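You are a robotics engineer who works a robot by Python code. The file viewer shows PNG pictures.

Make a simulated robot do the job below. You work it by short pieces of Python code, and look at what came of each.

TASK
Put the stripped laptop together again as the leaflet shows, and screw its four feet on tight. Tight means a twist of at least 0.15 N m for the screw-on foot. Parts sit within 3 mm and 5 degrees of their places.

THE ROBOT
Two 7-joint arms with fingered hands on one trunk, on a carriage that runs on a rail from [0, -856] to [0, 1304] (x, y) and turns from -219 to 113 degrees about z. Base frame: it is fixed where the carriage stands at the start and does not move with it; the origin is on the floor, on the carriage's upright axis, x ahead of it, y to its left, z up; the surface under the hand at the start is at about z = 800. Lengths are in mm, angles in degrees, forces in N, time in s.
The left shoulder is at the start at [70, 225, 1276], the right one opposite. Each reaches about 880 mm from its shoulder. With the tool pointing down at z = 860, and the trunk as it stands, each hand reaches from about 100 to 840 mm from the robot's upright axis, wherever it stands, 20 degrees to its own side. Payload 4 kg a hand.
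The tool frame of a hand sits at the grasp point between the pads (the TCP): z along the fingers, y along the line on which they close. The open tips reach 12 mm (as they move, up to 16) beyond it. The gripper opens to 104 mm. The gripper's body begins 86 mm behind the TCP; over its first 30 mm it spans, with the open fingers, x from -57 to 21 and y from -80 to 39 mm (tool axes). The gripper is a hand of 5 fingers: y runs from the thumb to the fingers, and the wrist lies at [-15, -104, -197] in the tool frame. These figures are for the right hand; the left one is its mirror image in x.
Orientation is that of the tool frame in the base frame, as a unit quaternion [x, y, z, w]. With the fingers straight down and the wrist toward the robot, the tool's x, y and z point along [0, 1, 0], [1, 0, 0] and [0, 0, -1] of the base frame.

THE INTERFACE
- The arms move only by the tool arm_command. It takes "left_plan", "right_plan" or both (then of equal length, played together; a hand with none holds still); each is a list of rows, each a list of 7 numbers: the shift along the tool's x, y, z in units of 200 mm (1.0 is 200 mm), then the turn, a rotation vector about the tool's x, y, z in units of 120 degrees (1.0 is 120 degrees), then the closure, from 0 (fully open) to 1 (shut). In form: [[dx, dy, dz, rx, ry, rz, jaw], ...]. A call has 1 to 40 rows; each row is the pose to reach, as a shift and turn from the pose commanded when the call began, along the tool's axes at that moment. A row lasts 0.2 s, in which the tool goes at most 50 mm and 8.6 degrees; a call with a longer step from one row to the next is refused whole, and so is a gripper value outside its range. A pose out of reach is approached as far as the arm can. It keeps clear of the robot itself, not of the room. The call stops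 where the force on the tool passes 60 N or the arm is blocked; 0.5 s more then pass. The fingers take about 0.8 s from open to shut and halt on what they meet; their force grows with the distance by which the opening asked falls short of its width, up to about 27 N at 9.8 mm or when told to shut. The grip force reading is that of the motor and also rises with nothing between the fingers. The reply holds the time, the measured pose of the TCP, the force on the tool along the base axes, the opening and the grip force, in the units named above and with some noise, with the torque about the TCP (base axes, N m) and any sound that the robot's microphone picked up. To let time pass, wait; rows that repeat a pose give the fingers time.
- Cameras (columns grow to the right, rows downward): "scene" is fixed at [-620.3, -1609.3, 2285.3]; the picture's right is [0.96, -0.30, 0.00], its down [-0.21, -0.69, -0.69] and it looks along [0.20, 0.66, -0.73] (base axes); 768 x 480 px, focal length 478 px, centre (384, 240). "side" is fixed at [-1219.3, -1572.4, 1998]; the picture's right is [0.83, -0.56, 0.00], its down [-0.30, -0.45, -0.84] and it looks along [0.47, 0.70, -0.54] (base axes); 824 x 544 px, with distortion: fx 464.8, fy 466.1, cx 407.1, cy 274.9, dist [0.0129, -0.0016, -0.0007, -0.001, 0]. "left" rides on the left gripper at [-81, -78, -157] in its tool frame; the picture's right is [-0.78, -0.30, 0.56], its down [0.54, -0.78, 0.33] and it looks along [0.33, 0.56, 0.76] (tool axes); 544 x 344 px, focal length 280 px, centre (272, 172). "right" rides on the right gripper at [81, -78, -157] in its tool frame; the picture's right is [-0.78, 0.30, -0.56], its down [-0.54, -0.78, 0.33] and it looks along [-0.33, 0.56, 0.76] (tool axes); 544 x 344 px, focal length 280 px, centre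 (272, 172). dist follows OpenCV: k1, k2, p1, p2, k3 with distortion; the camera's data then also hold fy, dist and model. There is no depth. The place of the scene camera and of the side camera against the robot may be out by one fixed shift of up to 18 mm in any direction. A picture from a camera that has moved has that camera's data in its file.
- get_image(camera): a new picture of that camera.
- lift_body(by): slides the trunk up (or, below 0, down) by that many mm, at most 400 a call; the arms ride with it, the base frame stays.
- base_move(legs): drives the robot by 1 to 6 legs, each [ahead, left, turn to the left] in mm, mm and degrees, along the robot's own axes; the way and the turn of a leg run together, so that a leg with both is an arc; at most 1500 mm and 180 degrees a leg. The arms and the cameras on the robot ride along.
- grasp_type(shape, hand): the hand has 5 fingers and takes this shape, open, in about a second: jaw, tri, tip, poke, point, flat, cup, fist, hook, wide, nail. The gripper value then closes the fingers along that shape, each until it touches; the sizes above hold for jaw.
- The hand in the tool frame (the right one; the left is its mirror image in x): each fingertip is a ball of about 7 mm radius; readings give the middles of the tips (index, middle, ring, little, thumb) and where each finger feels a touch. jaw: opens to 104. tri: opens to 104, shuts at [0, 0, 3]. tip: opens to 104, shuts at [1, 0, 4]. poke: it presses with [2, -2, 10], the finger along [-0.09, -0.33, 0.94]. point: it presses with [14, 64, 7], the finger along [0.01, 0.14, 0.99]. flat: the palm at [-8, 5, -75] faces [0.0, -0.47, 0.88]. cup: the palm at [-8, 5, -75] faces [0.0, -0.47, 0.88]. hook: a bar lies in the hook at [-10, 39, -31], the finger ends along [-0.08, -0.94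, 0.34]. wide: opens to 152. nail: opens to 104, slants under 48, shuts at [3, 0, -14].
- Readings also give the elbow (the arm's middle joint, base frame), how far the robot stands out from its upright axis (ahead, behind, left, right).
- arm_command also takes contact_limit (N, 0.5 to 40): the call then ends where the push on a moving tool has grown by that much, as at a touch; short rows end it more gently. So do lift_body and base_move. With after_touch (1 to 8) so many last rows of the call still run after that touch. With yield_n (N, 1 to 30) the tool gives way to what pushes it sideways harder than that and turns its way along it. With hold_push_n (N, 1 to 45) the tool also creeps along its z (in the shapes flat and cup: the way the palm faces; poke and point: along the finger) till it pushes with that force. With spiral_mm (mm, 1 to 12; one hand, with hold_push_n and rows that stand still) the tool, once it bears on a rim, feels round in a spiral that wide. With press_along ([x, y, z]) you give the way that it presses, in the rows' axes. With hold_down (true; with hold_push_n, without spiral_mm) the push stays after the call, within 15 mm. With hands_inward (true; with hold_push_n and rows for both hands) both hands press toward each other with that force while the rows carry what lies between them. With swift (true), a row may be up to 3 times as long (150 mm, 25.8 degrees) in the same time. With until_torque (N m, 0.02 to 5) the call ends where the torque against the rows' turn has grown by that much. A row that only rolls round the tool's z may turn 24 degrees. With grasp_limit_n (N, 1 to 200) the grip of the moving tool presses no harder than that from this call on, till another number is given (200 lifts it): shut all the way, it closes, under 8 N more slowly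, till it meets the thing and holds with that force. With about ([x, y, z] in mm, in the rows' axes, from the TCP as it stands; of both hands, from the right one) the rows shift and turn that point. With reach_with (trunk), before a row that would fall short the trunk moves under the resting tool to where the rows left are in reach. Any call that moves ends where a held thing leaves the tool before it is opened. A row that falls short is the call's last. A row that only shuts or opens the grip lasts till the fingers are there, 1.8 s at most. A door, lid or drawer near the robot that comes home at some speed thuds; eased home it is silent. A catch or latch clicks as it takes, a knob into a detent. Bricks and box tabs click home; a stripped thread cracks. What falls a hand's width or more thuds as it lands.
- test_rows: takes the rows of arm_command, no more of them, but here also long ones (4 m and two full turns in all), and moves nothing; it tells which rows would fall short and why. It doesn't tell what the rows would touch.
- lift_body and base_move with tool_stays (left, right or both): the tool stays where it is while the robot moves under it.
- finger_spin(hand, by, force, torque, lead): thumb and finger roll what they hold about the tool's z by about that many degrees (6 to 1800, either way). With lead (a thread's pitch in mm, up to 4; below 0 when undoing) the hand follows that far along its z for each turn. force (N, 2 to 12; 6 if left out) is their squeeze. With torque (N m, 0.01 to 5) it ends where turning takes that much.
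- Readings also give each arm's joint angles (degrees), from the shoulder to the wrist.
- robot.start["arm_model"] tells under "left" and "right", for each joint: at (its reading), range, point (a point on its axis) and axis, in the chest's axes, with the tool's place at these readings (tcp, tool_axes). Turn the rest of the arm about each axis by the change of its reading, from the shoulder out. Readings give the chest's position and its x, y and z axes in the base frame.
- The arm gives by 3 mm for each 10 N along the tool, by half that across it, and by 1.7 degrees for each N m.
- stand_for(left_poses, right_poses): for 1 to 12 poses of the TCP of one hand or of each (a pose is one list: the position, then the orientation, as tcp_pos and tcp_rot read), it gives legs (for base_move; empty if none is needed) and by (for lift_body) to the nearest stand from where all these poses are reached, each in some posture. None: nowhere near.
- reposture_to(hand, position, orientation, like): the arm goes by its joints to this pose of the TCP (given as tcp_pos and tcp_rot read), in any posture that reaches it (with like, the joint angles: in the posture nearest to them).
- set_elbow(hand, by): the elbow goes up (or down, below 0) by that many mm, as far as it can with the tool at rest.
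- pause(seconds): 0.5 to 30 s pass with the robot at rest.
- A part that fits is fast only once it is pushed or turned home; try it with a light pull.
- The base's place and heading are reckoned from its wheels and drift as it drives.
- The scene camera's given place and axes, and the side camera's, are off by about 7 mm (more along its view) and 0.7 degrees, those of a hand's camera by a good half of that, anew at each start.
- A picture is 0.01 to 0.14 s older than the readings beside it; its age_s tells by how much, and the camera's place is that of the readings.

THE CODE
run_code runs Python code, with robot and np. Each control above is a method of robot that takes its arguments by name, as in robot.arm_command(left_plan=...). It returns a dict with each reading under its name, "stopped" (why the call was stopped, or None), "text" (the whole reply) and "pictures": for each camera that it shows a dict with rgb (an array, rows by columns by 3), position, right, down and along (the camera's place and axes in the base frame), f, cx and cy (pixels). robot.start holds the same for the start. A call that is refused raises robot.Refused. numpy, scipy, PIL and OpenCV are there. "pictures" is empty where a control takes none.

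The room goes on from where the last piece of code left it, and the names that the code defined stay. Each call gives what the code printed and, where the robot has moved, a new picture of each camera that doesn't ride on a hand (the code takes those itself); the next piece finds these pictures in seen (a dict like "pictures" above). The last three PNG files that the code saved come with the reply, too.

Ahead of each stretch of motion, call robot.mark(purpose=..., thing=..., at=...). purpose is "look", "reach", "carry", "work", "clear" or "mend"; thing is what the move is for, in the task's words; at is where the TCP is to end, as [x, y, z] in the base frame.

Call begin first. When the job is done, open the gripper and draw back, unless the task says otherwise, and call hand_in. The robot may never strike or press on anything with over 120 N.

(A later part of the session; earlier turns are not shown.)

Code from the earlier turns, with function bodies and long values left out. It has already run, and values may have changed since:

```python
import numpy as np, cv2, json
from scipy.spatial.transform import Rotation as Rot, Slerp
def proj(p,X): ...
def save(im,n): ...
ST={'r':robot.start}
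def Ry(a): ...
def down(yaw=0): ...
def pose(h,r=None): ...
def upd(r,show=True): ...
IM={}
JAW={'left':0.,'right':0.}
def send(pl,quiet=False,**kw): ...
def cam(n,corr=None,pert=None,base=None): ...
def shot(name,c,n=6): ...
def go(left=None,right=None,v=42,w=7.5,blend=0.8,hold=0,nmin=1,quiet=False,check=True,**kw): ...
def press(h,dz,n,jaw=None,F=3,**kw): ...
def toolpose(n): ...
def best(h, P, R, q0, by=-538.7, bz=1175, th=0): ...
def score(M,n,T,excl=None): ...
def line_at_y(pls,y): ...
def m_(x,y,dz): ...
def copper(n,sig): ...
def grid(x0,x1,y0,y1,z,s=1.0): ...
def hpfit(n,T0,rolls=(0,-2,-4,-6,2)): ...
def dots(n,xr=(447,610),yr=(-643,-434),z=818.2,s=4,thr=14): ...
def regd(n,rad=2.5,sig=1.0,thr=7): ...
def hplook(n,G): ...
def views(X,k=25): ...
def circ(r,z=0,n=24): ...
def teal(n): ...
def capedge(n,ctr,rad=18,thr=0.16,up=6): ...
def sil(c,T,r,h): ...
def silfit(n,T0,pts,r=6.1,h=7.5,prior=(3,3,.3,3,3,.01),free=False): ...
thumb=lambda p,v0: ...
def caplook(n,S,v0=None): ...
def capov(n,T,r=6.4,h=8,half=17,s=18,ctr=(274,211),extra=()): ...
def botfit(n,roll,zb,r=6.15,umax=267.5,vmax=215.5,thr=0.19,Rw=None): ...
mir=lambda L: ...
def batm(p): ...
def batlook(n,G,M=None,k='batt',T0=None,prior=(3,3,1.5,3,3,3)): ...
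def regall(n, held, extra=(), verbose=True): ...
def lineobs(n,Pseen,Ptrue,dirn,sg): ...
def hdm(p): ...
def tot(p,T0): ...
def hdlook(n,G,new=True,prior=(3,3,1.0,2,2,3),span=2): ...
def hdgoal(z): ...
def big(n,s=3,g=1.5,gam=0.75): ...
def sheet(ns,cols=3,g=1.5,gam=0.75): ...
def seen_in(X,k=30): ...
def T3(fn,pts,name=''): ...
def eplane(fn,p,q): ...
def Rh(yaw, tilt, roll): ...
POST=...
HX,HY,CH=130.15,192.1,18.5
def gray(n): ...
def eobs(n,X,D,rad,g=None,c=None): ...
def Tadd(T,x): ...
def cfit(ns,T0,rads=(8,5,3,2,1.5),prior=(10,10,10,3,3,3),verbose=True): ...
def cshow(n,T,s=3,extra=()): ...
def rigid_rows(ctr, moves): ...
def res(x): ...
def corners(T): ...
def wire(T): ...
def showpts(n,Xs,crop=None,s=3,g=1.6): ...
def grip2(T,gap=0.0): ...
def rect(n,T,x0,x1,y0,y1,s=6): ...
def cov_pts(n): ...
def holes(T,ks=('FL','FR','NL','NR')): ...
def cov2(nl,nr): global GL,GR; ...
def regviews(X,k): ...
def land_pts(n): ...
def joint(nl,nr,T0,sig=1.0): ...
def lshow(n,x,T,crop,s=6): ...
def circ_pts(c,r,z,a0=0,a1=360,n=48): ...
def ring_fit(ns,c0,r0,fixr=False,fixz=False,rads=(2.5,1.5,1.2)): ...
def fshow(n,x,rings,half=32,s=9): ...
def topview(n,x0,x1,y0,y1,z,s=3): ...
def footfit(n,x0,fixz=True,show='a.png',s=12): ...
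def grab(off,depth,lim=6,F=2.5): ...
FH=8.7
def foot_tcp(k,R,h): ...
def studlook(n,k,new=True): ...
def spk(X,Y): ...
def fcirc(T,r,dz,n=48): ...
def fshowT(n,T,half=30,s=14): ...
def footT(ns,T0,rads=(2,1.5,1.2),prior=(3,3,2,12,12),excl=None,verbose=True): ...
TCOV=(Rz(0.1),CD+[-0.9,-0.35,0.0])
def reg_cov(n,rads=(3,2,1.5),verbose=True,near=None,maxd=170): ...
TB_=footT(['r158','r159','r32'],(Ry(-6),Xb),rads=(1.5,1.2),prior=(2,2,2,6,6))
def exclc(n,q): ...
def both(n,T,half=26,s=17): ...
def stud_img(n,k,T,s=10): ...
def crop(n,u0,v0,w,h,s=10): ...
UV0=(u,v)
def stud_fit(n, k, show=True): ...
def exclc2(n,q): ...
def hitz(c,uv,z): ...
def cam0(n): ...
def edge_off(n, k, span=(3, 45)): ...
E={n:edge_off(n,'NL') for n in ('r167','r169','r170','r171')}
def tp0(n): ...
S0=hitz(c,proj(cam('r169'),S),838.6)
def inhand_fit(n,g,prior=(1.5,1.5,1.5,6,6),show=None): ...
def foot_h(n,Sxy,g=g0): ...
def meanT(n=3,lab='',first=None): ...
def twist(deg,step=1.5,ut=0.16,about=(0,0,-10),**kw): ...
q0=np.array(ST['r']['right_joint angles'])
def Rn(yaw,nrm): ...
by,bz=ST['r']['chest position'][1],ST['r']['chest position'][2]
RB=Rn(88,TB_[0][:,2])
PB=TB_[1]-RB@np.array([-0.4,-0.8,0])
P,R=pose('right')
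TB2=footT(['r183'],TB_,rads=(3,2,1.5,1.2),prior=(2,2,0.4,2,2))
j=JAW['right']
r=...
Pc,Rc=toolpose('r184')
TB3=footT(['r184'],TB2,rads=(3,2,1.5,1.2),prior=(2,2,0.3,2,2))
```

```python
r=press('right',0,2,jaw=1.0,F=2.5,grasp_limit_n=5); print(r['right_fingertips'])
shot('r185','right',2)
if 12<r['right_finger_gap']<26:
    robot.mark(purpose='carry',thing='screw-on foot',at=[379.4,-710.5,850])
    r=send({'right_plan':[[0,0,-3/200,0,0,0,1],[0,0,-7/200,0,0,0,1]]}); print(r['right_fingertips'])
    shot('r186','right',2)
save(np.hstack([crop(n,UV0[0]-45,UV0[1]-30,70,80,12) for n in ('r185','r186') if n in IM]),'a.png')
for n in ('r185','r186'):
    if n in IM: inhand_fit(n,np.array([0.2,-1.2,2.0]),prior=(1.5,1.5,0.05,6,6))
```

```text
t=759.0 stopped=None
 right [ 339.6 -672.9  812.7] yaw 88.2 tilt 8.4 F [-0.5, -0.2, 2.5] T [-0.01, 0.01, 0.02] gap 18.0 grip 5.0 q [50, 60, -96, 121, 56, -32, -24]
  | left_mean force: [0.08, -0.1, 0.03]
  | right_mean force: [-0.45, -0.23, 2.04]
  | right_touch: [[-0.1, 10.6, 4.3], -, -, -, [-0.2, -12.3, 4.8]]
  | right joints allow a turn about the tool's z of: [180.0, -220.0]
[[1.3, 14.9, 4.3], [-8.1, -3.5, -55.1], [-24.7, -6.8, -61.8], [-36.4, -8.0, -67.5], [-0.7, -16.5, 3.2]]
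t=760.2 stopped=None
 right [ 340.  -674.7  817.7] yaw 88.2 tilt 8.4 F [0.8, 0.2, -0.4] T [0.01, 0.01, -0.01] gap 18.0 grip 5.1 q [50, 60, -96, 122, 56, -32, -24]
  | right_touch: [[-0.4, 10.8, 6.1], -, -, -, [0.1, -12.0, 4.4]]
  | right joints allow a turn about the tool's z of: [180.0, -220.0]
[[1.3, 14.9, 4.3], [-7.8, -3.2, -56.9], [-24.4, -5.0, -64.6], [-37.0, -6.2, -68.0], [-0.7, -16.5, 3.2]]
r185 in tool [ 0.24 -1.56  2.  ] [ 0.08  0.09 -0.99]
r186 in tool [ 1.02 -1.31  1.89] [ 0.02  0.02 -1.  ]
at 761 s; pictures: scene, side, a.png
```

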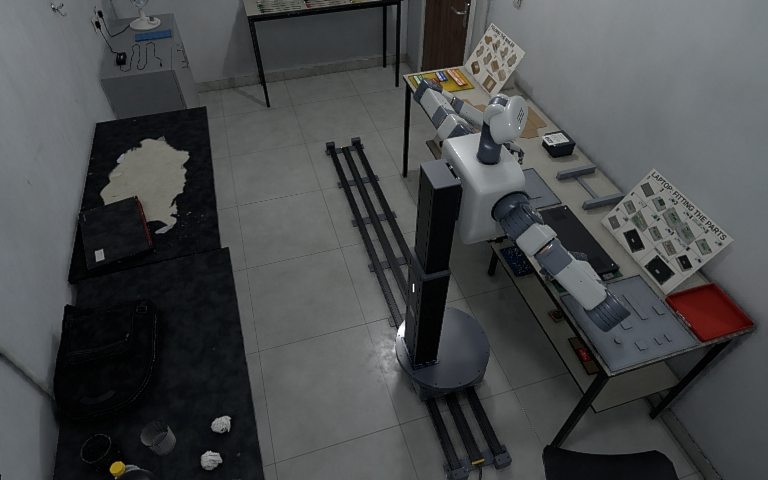

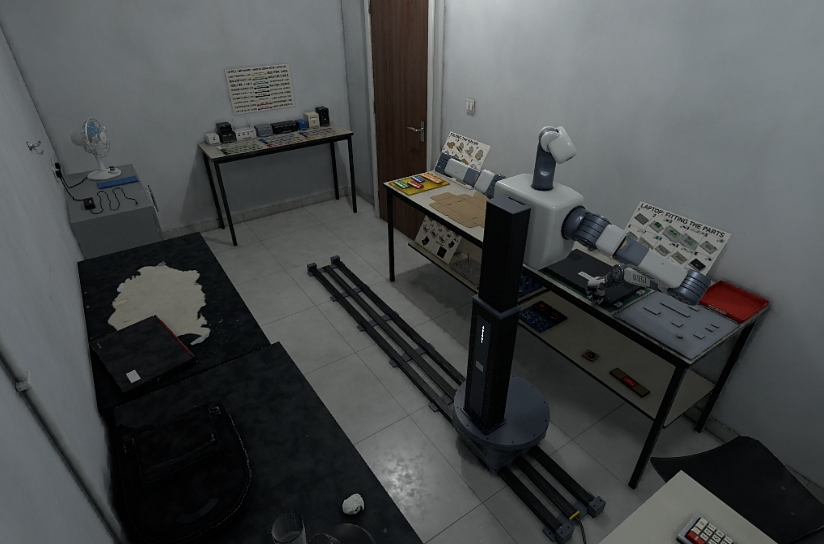

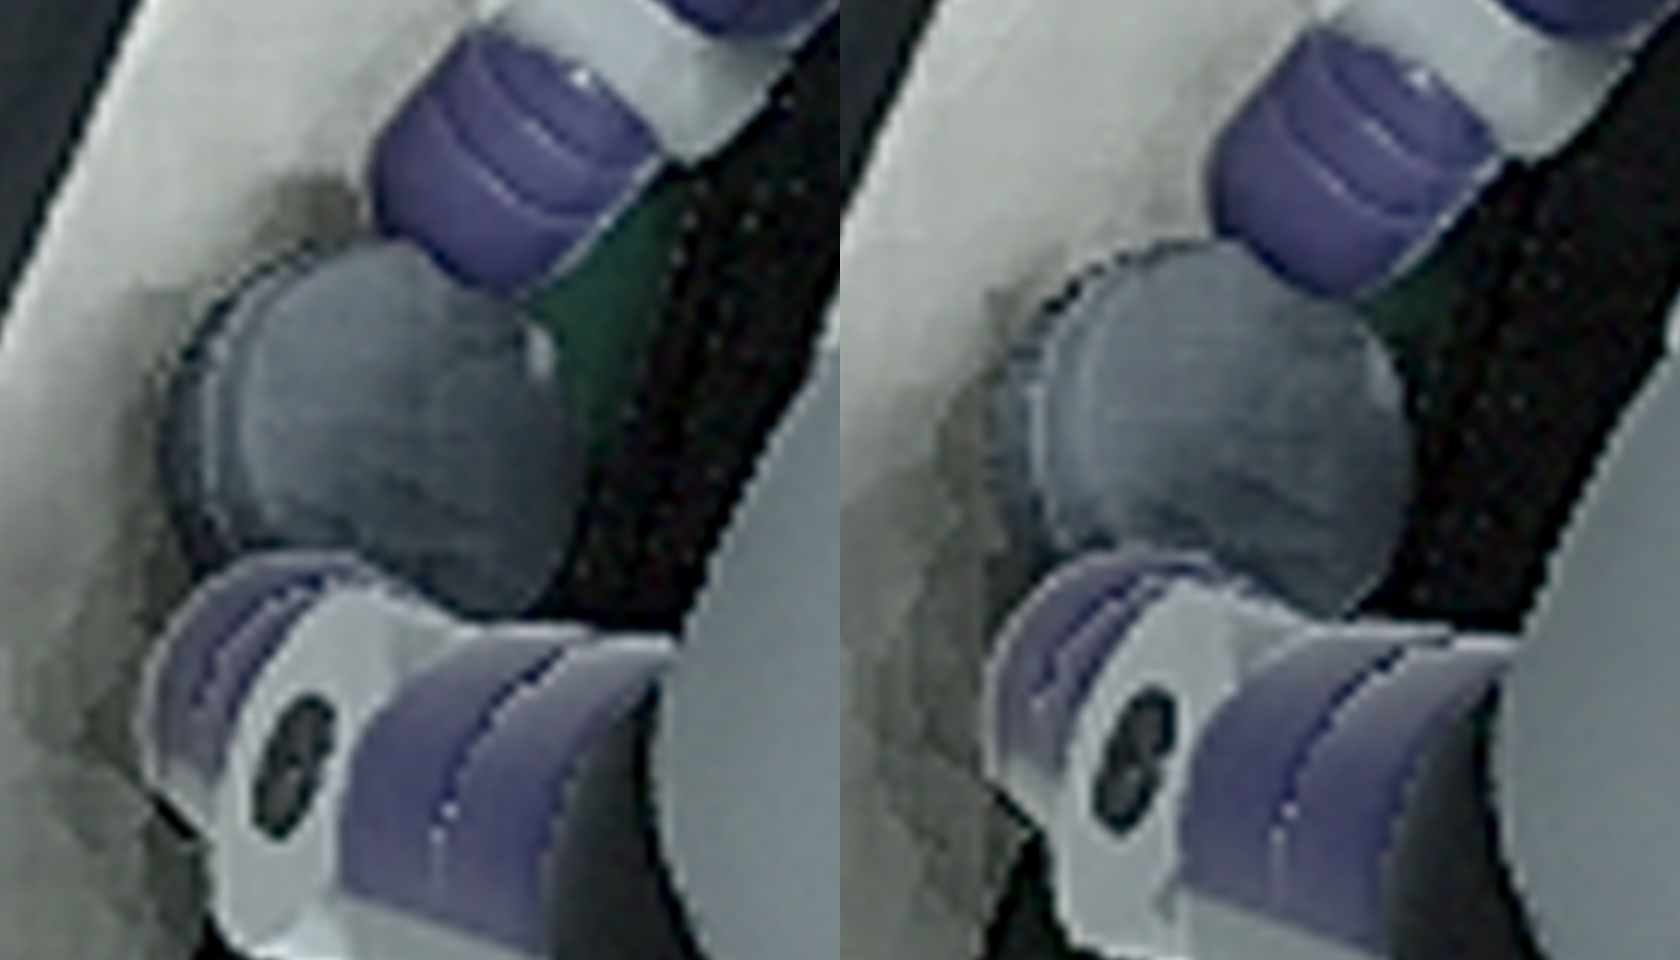

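```python
save(np.hstack([stud_fit(n,'NR') for n in ('r159','r160','r161')]),'a.png')
for n in ('r159','r160','r161'): E[n]=edge_off(n,'NR')
print(S0[:2]-E['r169'], TCOV[0]@[-HX,HY,0]+TCOV[1], TCOV[0]@[-HX,-HY,0]+TCOV[1])
```

```text
r159 0 42 0.98 +- 0.04
r159 1 23 -1.56 +- 0.18
r160 0 42 1.02 +- 0.05
r160 1 23 -1.59 +- 0.18
r161 0 42 1.26 +- 0.03
r161 1 11 0.25 +- 0.09
[ 379.04 -365.65] [ 358.16 -346.91  834.  ] [ 358.84 -731.11  834.  ]
at 761 s; pictures: a.png
```

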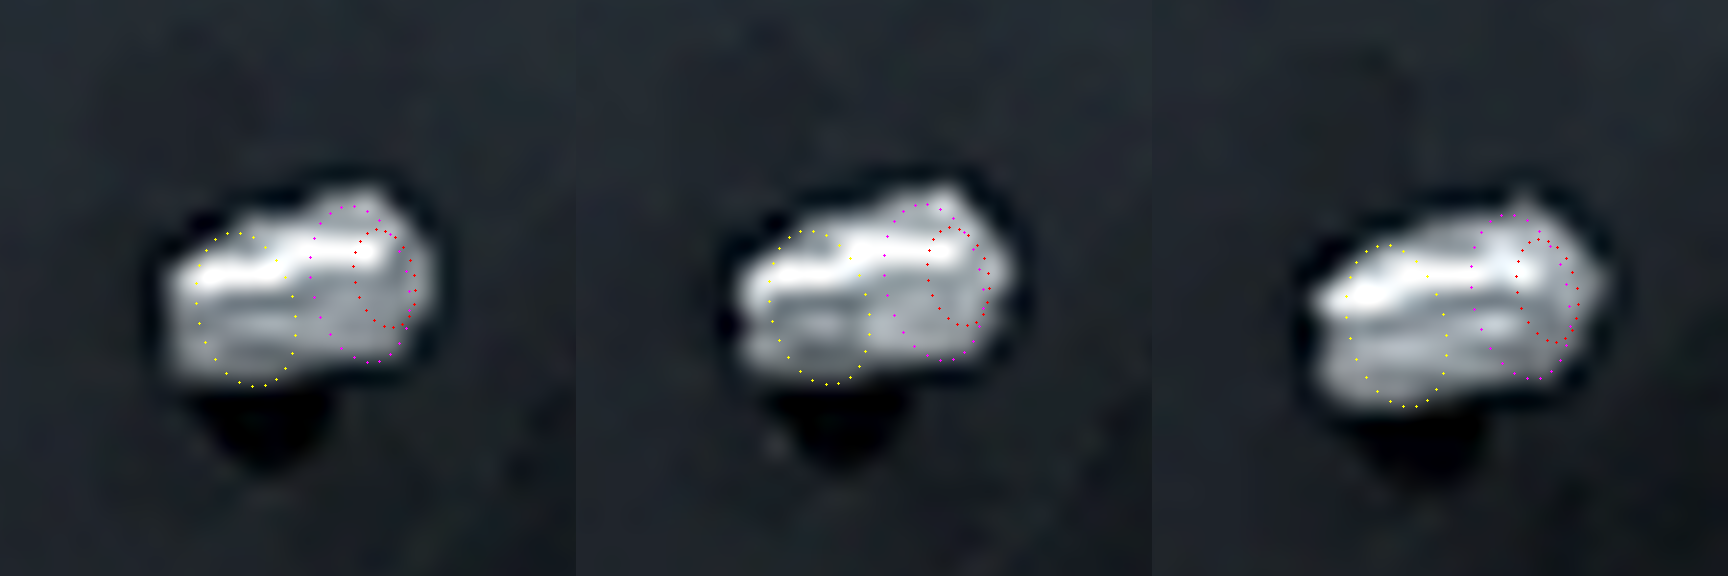

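```python
SC={'NL':S0[:2]-E['r169']}
o=[hitz(cam0(n),proj(cam(n),np.r_[POST['NR'],838.6])+[0.2,-0.4],838.6)[:2]-E[n] for n in ('r159','r160','r161')]; print(o); SC['NR']=np.mean(o,0)
gB=np.array([0.6,-1.3,2.0]); Rt=down(80); Pt=np.r_[SC['NR'],838.6+4.5+FH]-Rt@gB+[-0.6,0,0]; print(Pt)
P,R=pose('right')
r=go(right=[(np.array([339,-677,842.]),Rn(86,[-0.07,0,1]),1.0,16),(np.array([343,-680,855.]),down(84),1.0,14),(np.array([365,-698,856.5]),down(81),1.0,20),(Pt,Rt,1.0,10)],blend=0.6)
shot('r187','right',3); reg_cov('r187'); E['r187']=edge_off('r187','NR')
T=inhand_fit('r187',gB,prior=(1.5,1.5,0.05,6,6),show='a.png'); print('top',T[1],'bottom',T[1]-FH*T[0][:,2],'stud',SC['NR']+E['r187'])
save(big('r187',3),'b.png')
```

```text
[array([ 380.21, -710.18]), array([ 380.24, -710.17]), array([ 380.15, -710.08])]
[ 380.41 -708.97  853.8 ]
t=765.3 stopped=None
 right [ 379.  -709.8  856.2] yaw 80.0 tilt 0.2 F [-0.2, 0.0, 0.0] T [-0.02, -0.06, 0.04] gap 18.1 grip 5.0 q [57, 64, -93, 118, 82, -35, -34]
  | right_touch: [[-0.1, 10.5, 4.7], -, -, -, [0.4, -11.0, 4.6]]
  | right joints allow a turn about the tool's z of: [120.0, -200.0]
reg_cov r187 124 med 0.13 shift [-0.04  0.05 -0.59]
r187 0 42 0.22 +- 0.08
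r187 1 34 -0.10 +- 0.61
r187 in tool [ 1.31 -1.18  2.  ] [ 0.03  0.04 -1.  ]
top [ 378.14 -708.8   853.94] bottom [ 378.38 -709.16  845.25] stud [ 380.41 -710.24]
at 766 s; pictures: scene, side, a.png, b.png
```

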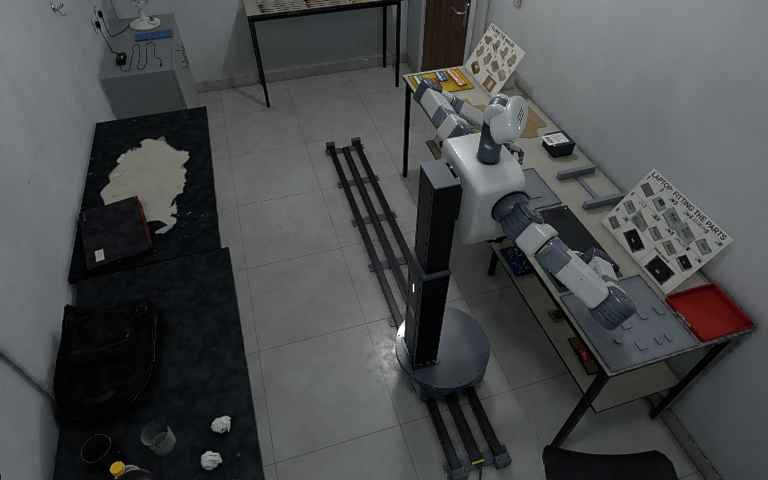

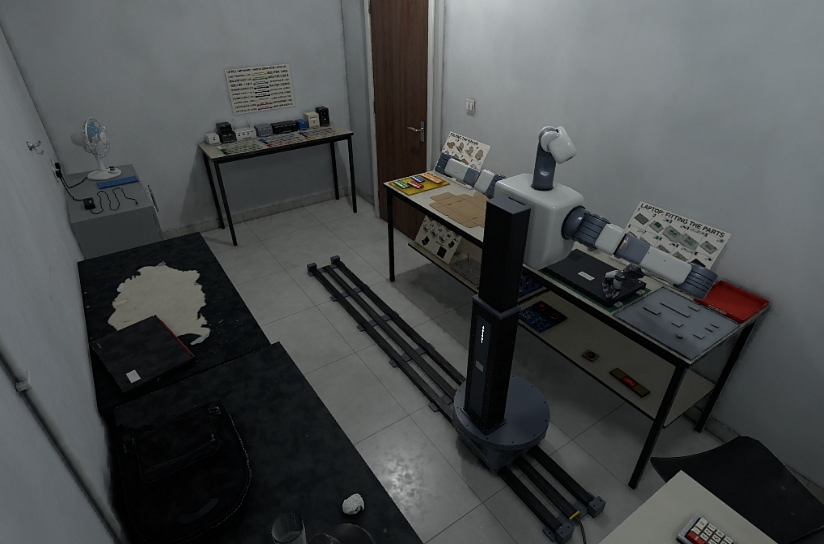

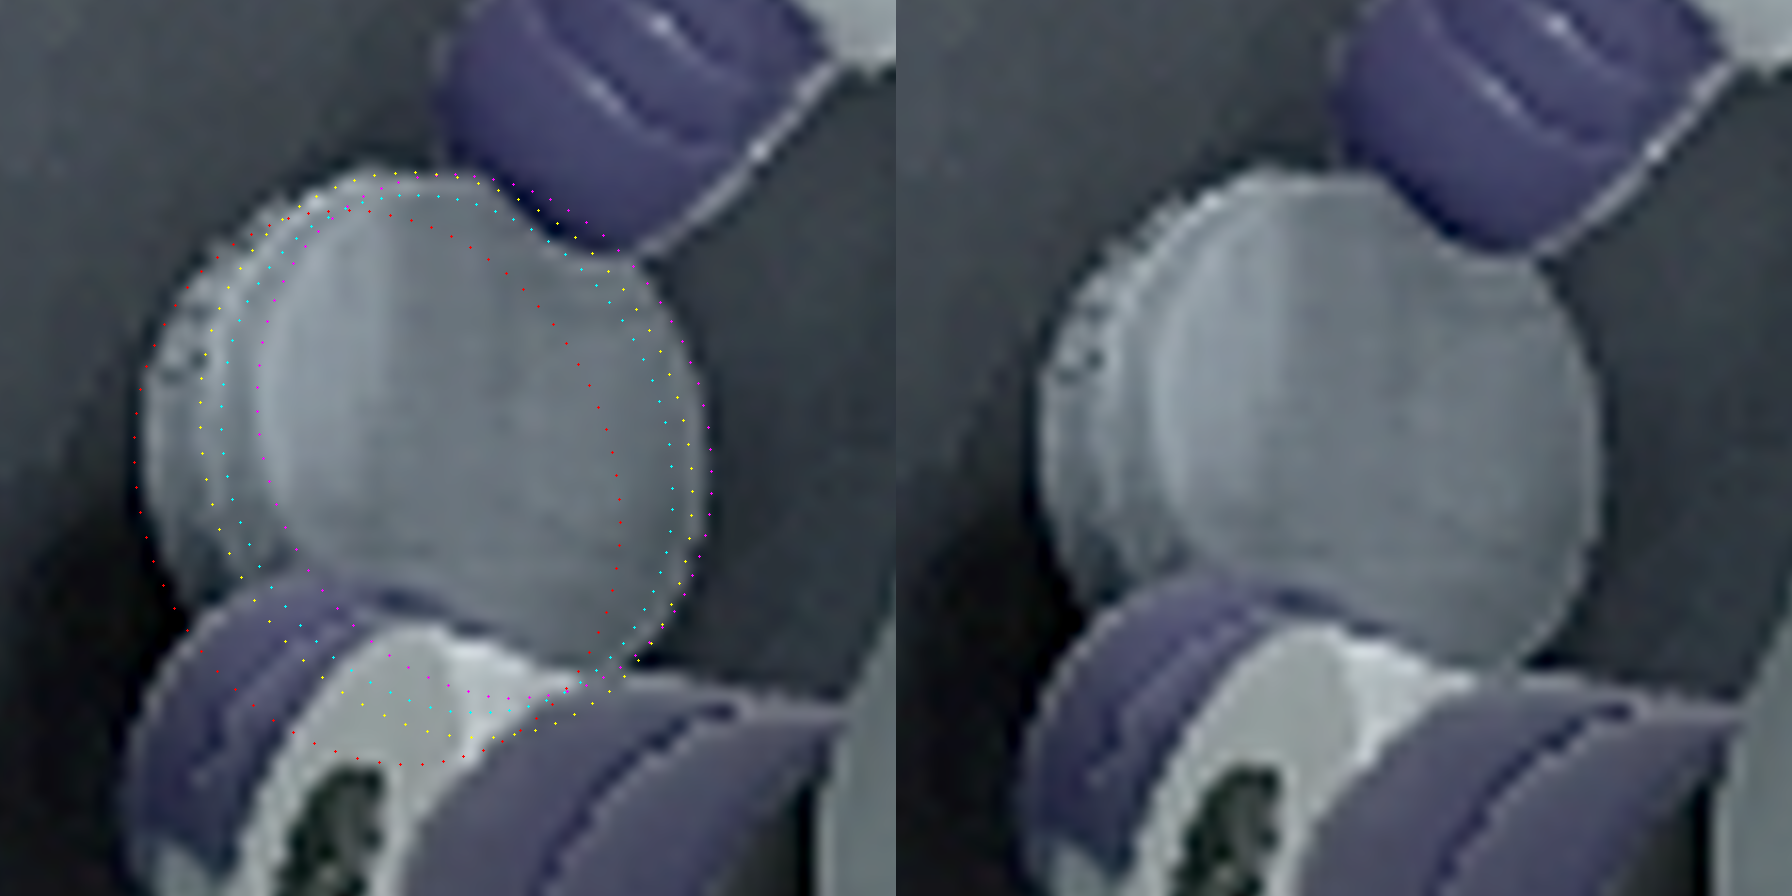

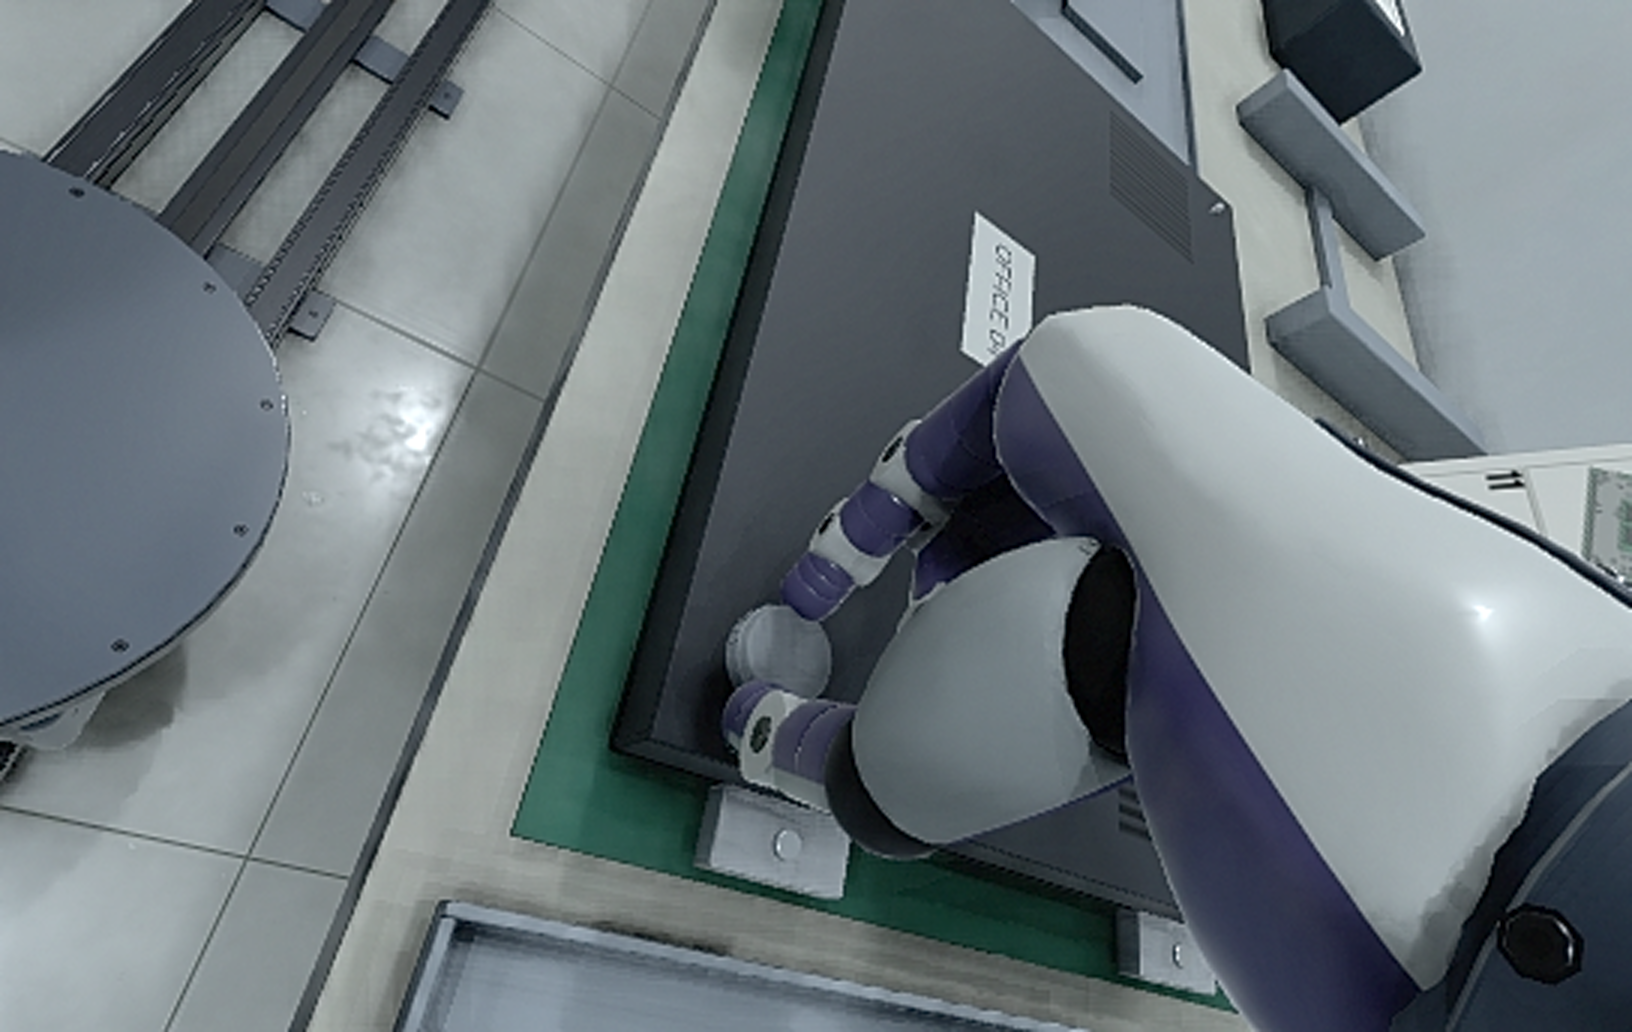

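```python
P,R=pose('right'); d=R.T@np.array([1.8,-1.1,0])
r=send({'right_plan':[[d[0]/200,d[1]/200,z/200,0,0,0,1] for z in (2,3.5,5,6,7,8,9)]},contact_limit=1.5)
F,Tq=meanT(1,'on stud',r)
shot('r188','right',3); reg_cov('r188'); E['r188']=edge_off('r188','NR')
T=inhand_fit('r188',gB+[0.7,0,0],prior=(1.5,1.5,0.05,6,6),show='a.png'); print('top',T[1],'stud',SC['NR']+E['r188'])
foot_h('r188',SC['NR']+E['r188'],g=gB+[0.7,0,0])
```

```text
t=769.7 stopped=stopped in row 6 (right hand): the force on the tool changed by as much as was asked; the commanded pose now lies on the row's line, as far along as the tool got
 right [ 380.5 -710.2  851.3] yaw 80.0 tilt 0.2 F [0.7, 0.1, 1.6] T [0.0, 0.02, 0.0] gap 16.0 grip 5.4 q [57, 64, -93, 117, 82, -35, -35]
  | right_touch: [[0.5, 10.7, 5.2], -, -, -, [0.3, -11.8, 4.5]]
  | right joints allow a turn about the tool's z of: [120.0, -200.0]
  | stopped in row 6 (right hand): the force on the tool changed by as much as was asked; the commanded pose now lies on the row's line, as far along as the tool got
on stud F [ 0.26 -0.2   1.4 ] T [ 0.01  0.01 -0.01] Tz [ 0.   -0.02] tcp [380.5, -710.1, 851.3] yaw 80.0 grip 5.0 [[-0.2, 11.4, 4.5], None, None, None, [0.3, -11.6, 4.7]] [[0.0, 15.0, 4.0], [1.4, -17.4, 2.8]]
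reg_cov r188 123 med 0.11 shift [ 1.13  0.88 -0.77]
r188 0 42 -0.85 +- 0.08
r188 1 32 -1.07 +- 0.47
r188 in tool [ 1.09 -1.77  2.  ] [ 0.02 -0.03 -1.  ]
top [ 379.1  -711.12  850.04] stud [ 379.34 -711.21]
r188 in tool [ 1.09 -1.67  2.  ] [ 0.01 -0.   -1.  ]
  top z 849.94  gap 7.24  miss [-0.17  0.23]
at 771 s; pictures: scene, side, a.png
```

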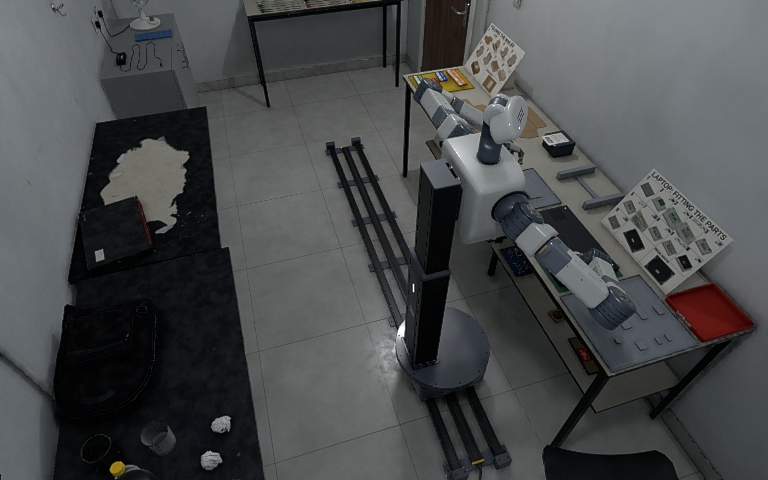

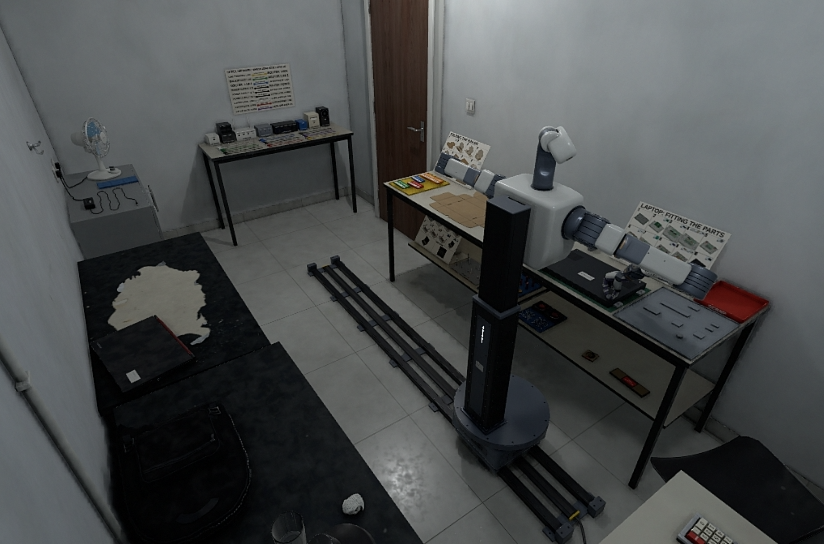

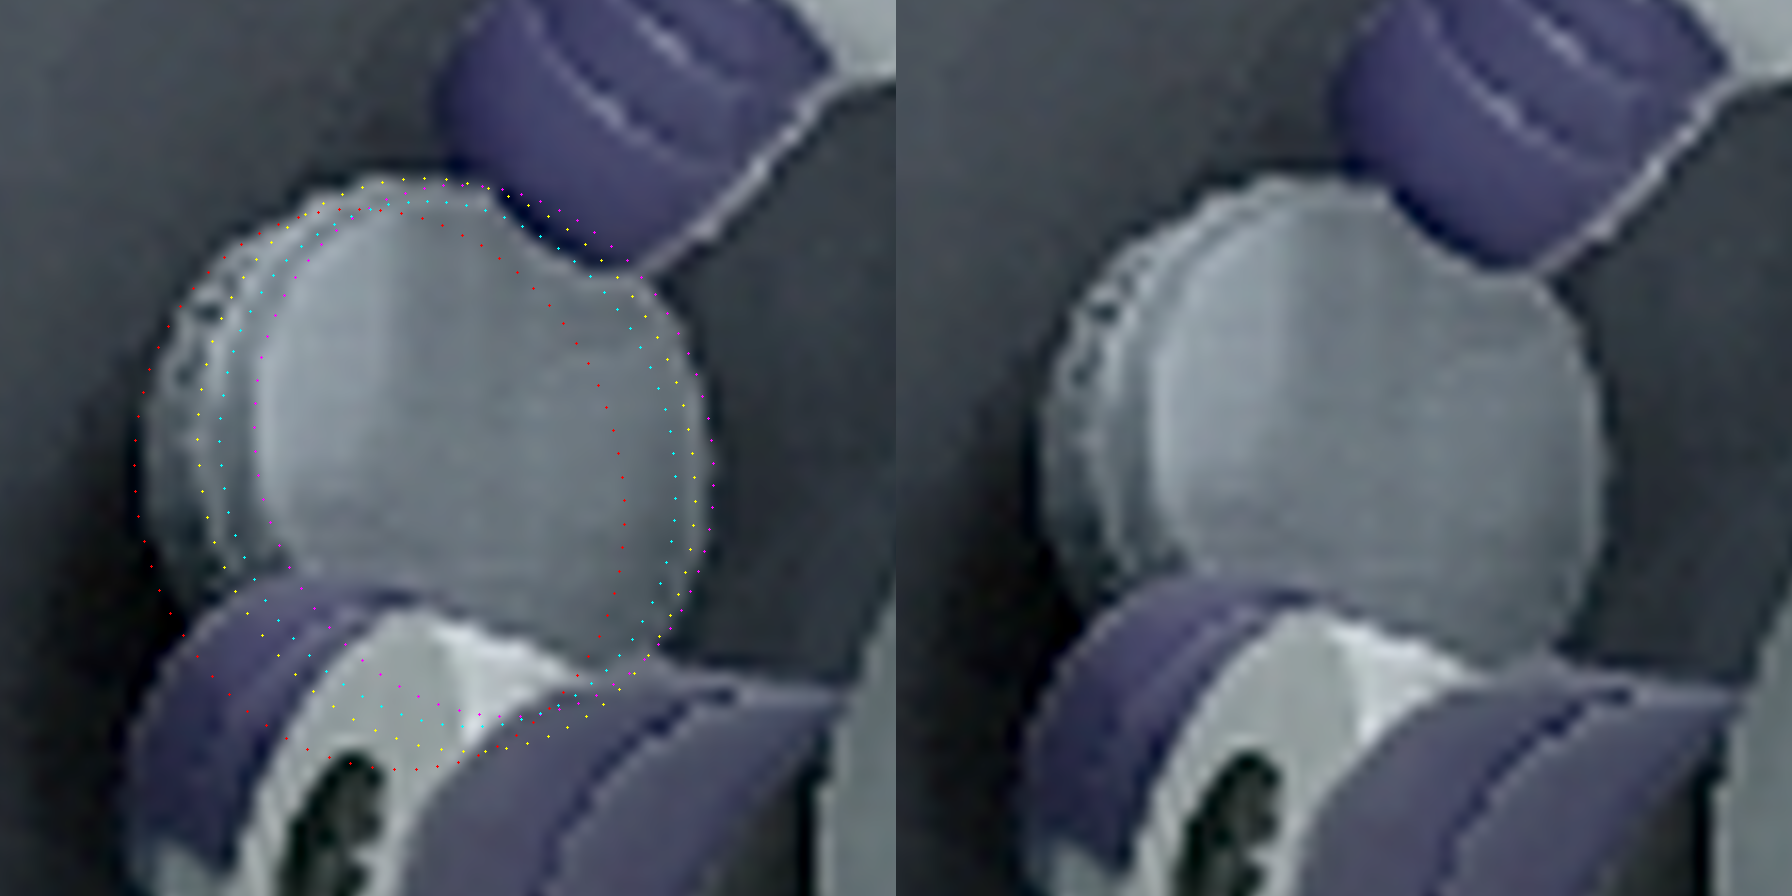

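```python
P,R=pose('right'); d=R.T@np.array([-1.6,-0.9,0])
r=send({'right_plan':[[d[0]*f/200,d[1]*f/200,0,0,0,0,1] for f in (0.25,0.5,0.75,1,1,1)]},hold_push_n=2)
print(r['right_fingertips'])
shot('r189','right',3); reg_cov('r189'); E['r189']=edge_off('r189','NR')
T=inhand_fit('r189',gB+[0.7,0,0],prior=(1.5,1.5,0.05,6,6),show='a.png'); print('top',T[1],'stud',SC['NR']+E['r189'])
foot_h('r189',SC['NR']+E['r189'],g=gB+[0.7,0,0])
```

```text
t=774.8 stopped=None
 right [ 380.1 -711.4  851.9] yaw 80.0 tilt 0.2 F [0.4, -0.1, 3.8] T [0.01, 0.01, 0.01] gap 15.5 grip 5.3 q [57, 64, -93, 117, 82, -35, -35]
  | left_mean force: [0.07, 0.01, -0.04]
  | right_mean force: [-0.2, -0.32, 2.76]
  | right_touch: [[0.8, 9.8, 7.8], -, -, -, [0.2, -10.8, 7.6]]
  | right joints allow a turn about the tool's z of: [120.0, -200.0]
[[1.0, 14.2, 4.5], [-7.8, -3.2, -56.9], [-25.4, -4.6, -63.4], [-37.0, -6.2, -68.0], [-0.2, -15.1, 2.5]]
reg_cov r189 121 med 0.14 shift [ 1.24  1.48 -0.75]
r189 0 42 -1.09 +- 0.10
r189 1 36 -1.64 +- 0.61
r189 in tool [ 2.75 -3.54  2.  ] [ 0.04  0.09 -0.99]
top [ 375.48 -713.64  852.04] stud [ 379.1  -711.79]
r189 in tool [ 2.82 -3.71  2.  ] [-0.    0.01 -1.  ]
  top z 845.88  gap 3.18  miss [-0.32  0.45]
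at 776 s; pictures: scene, side, a.png
```

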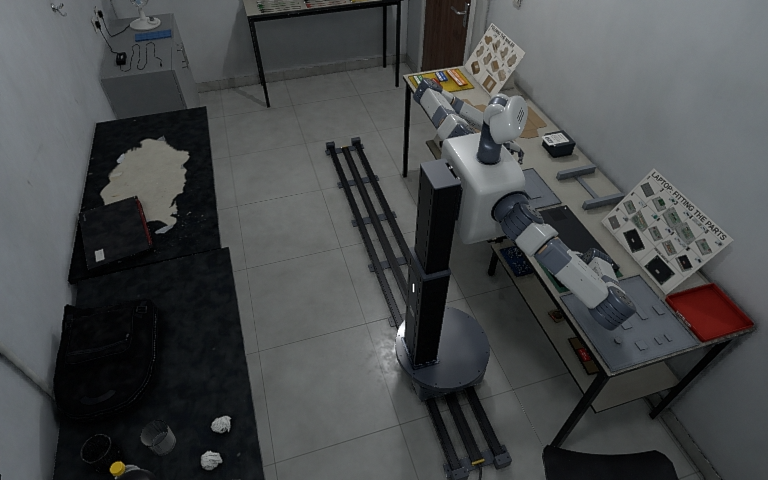

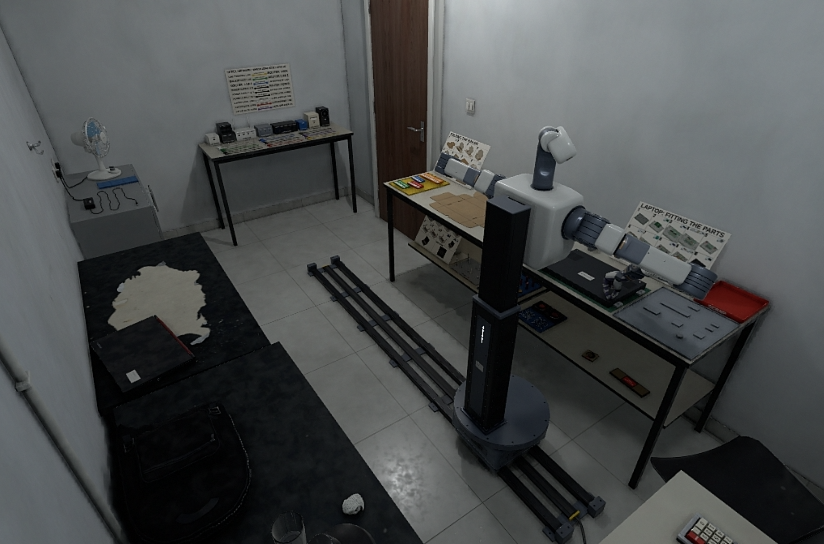

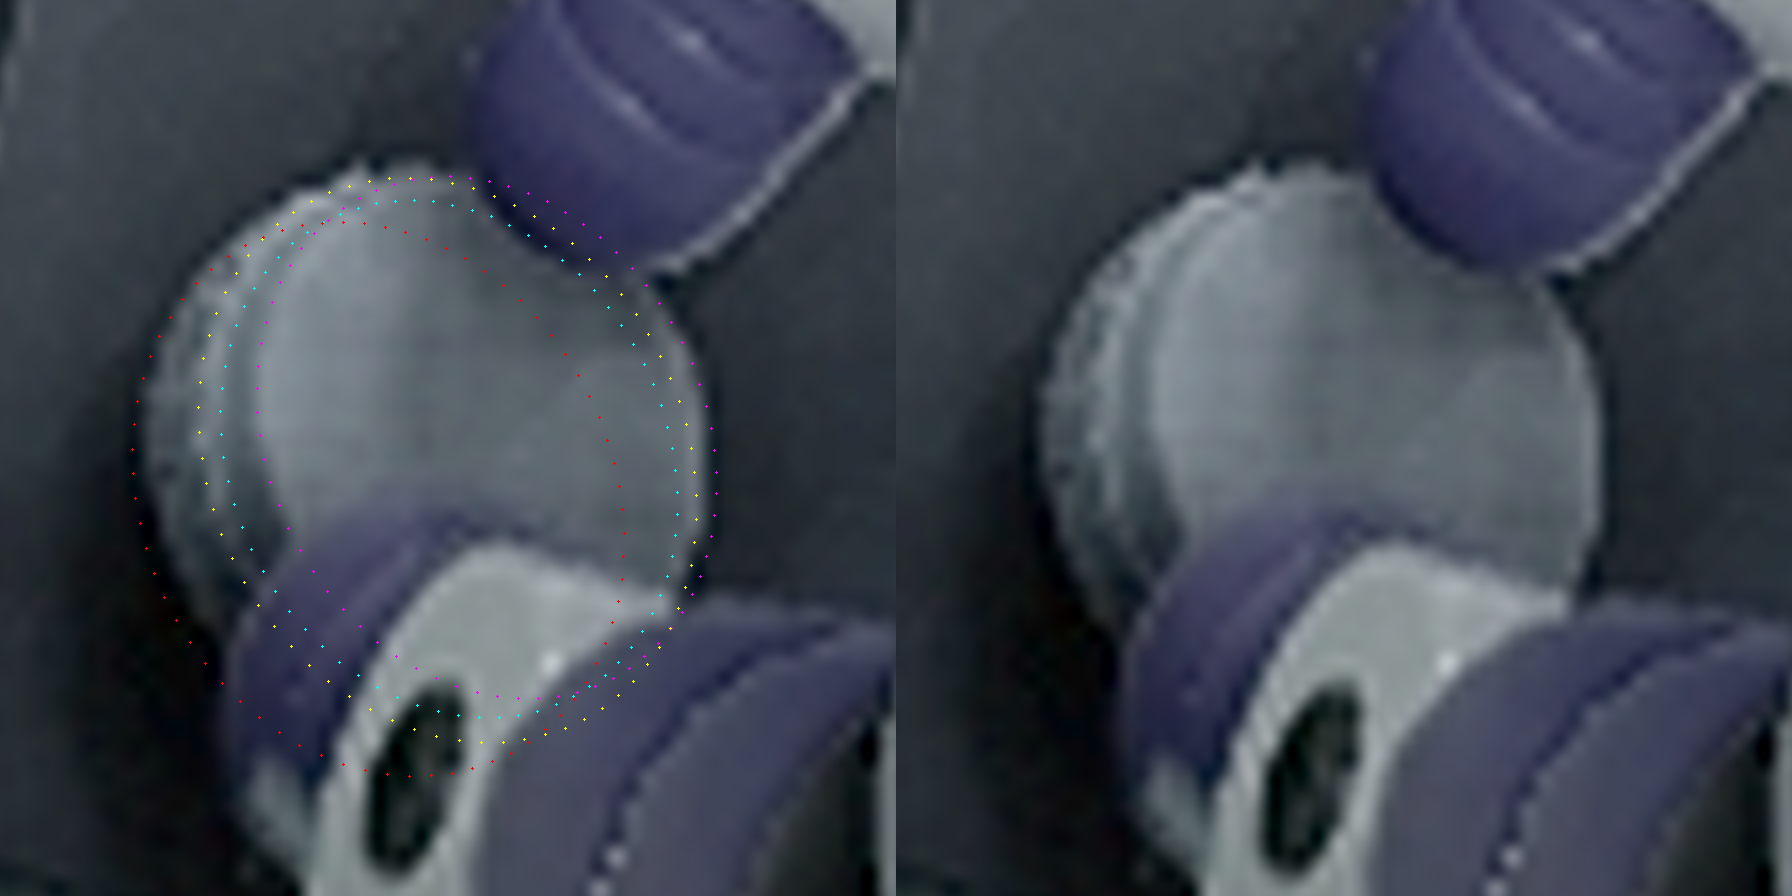

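```python
P,R=pose('right'); robot.mark(purpose='reach',thing='screw-on foot',at=[380.8,-711.3,829.0])
r=send({'right_plan':[[0,0,0,0,0,0,0.66],[-1.1/200,0,-3/200,0,0,0,0.45]]},quiet=True)
r=robot.grasp_type(shape='nail',hand='right'); upd(r,False); JAW['right']=0
P,R=pose('right'); dz=P[2]-833
r=send({'right_plan':[[0,0,0,0,0,0,0.35],[0,0,0,0,0,0,0.65],[0,0,1/200,0,0,0,0.65],[0,0,dz/2/200,0,0,0,0.65],[0,0,dz/200,0,0,0,0.65]]}); print(r['right_fingertips'])
shot('r190','right',5); reg_cov('r190'); E['r190']=edge_off('r190','NR')
X=foot_h('r190',SC['NR']+E['r190'],g=np.array([0.8,-0.9,-12.5])); Pc,Rc=tp0('r190'); print('in tool',Rc.T@(X-Pc),Pc)
T=inhand_fit('r190',Rc.T@(X-Pc),prior=(1.5,1.5,0.05,6,6),show='a.png')
```

```text
t=782.6 stopped=None
 right [ 380.4 -711.   832.8] yaw 80.0 tilt 0.2 F [-0.1, -0.5, -0.4] T [-0.01, 0.0, 0.02] gap 36.1 grip 0.0 q [55, 63, -94, 115, 82, -33, -36]
  | right joints allow a turn about the tool's z of: [130.0, -200.0]
[[2.2, 24.9, -14.3], [-8.6, -3.8, -47.2], [-24.7, -7.0, -55.0], [-36.3, -7.7, -62.3], [1.6, -25.7, -14.7]]
reg_cov r190 98 med 0.10 shift [-0.09  1.04 -0.86]
r190 0 42 0.37 +- 0.10
r190 1 8 -0.67 +- 0.13
r190 in tool [  1.75  -0.51 -12.5 ] [ 0.01 -0.   -1.  ]
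  top z 844.68  gap 1.98  miss [-0.03  0.04]
in tool [  1.18   0.08 -11.42] [ 381.73 -711.05  833.26]
r190 in tool [  1.22   0.18 -11.42] [ 0.04 -0.   -1.  ]
at 784 s; pictures: scene, side, a.png
```

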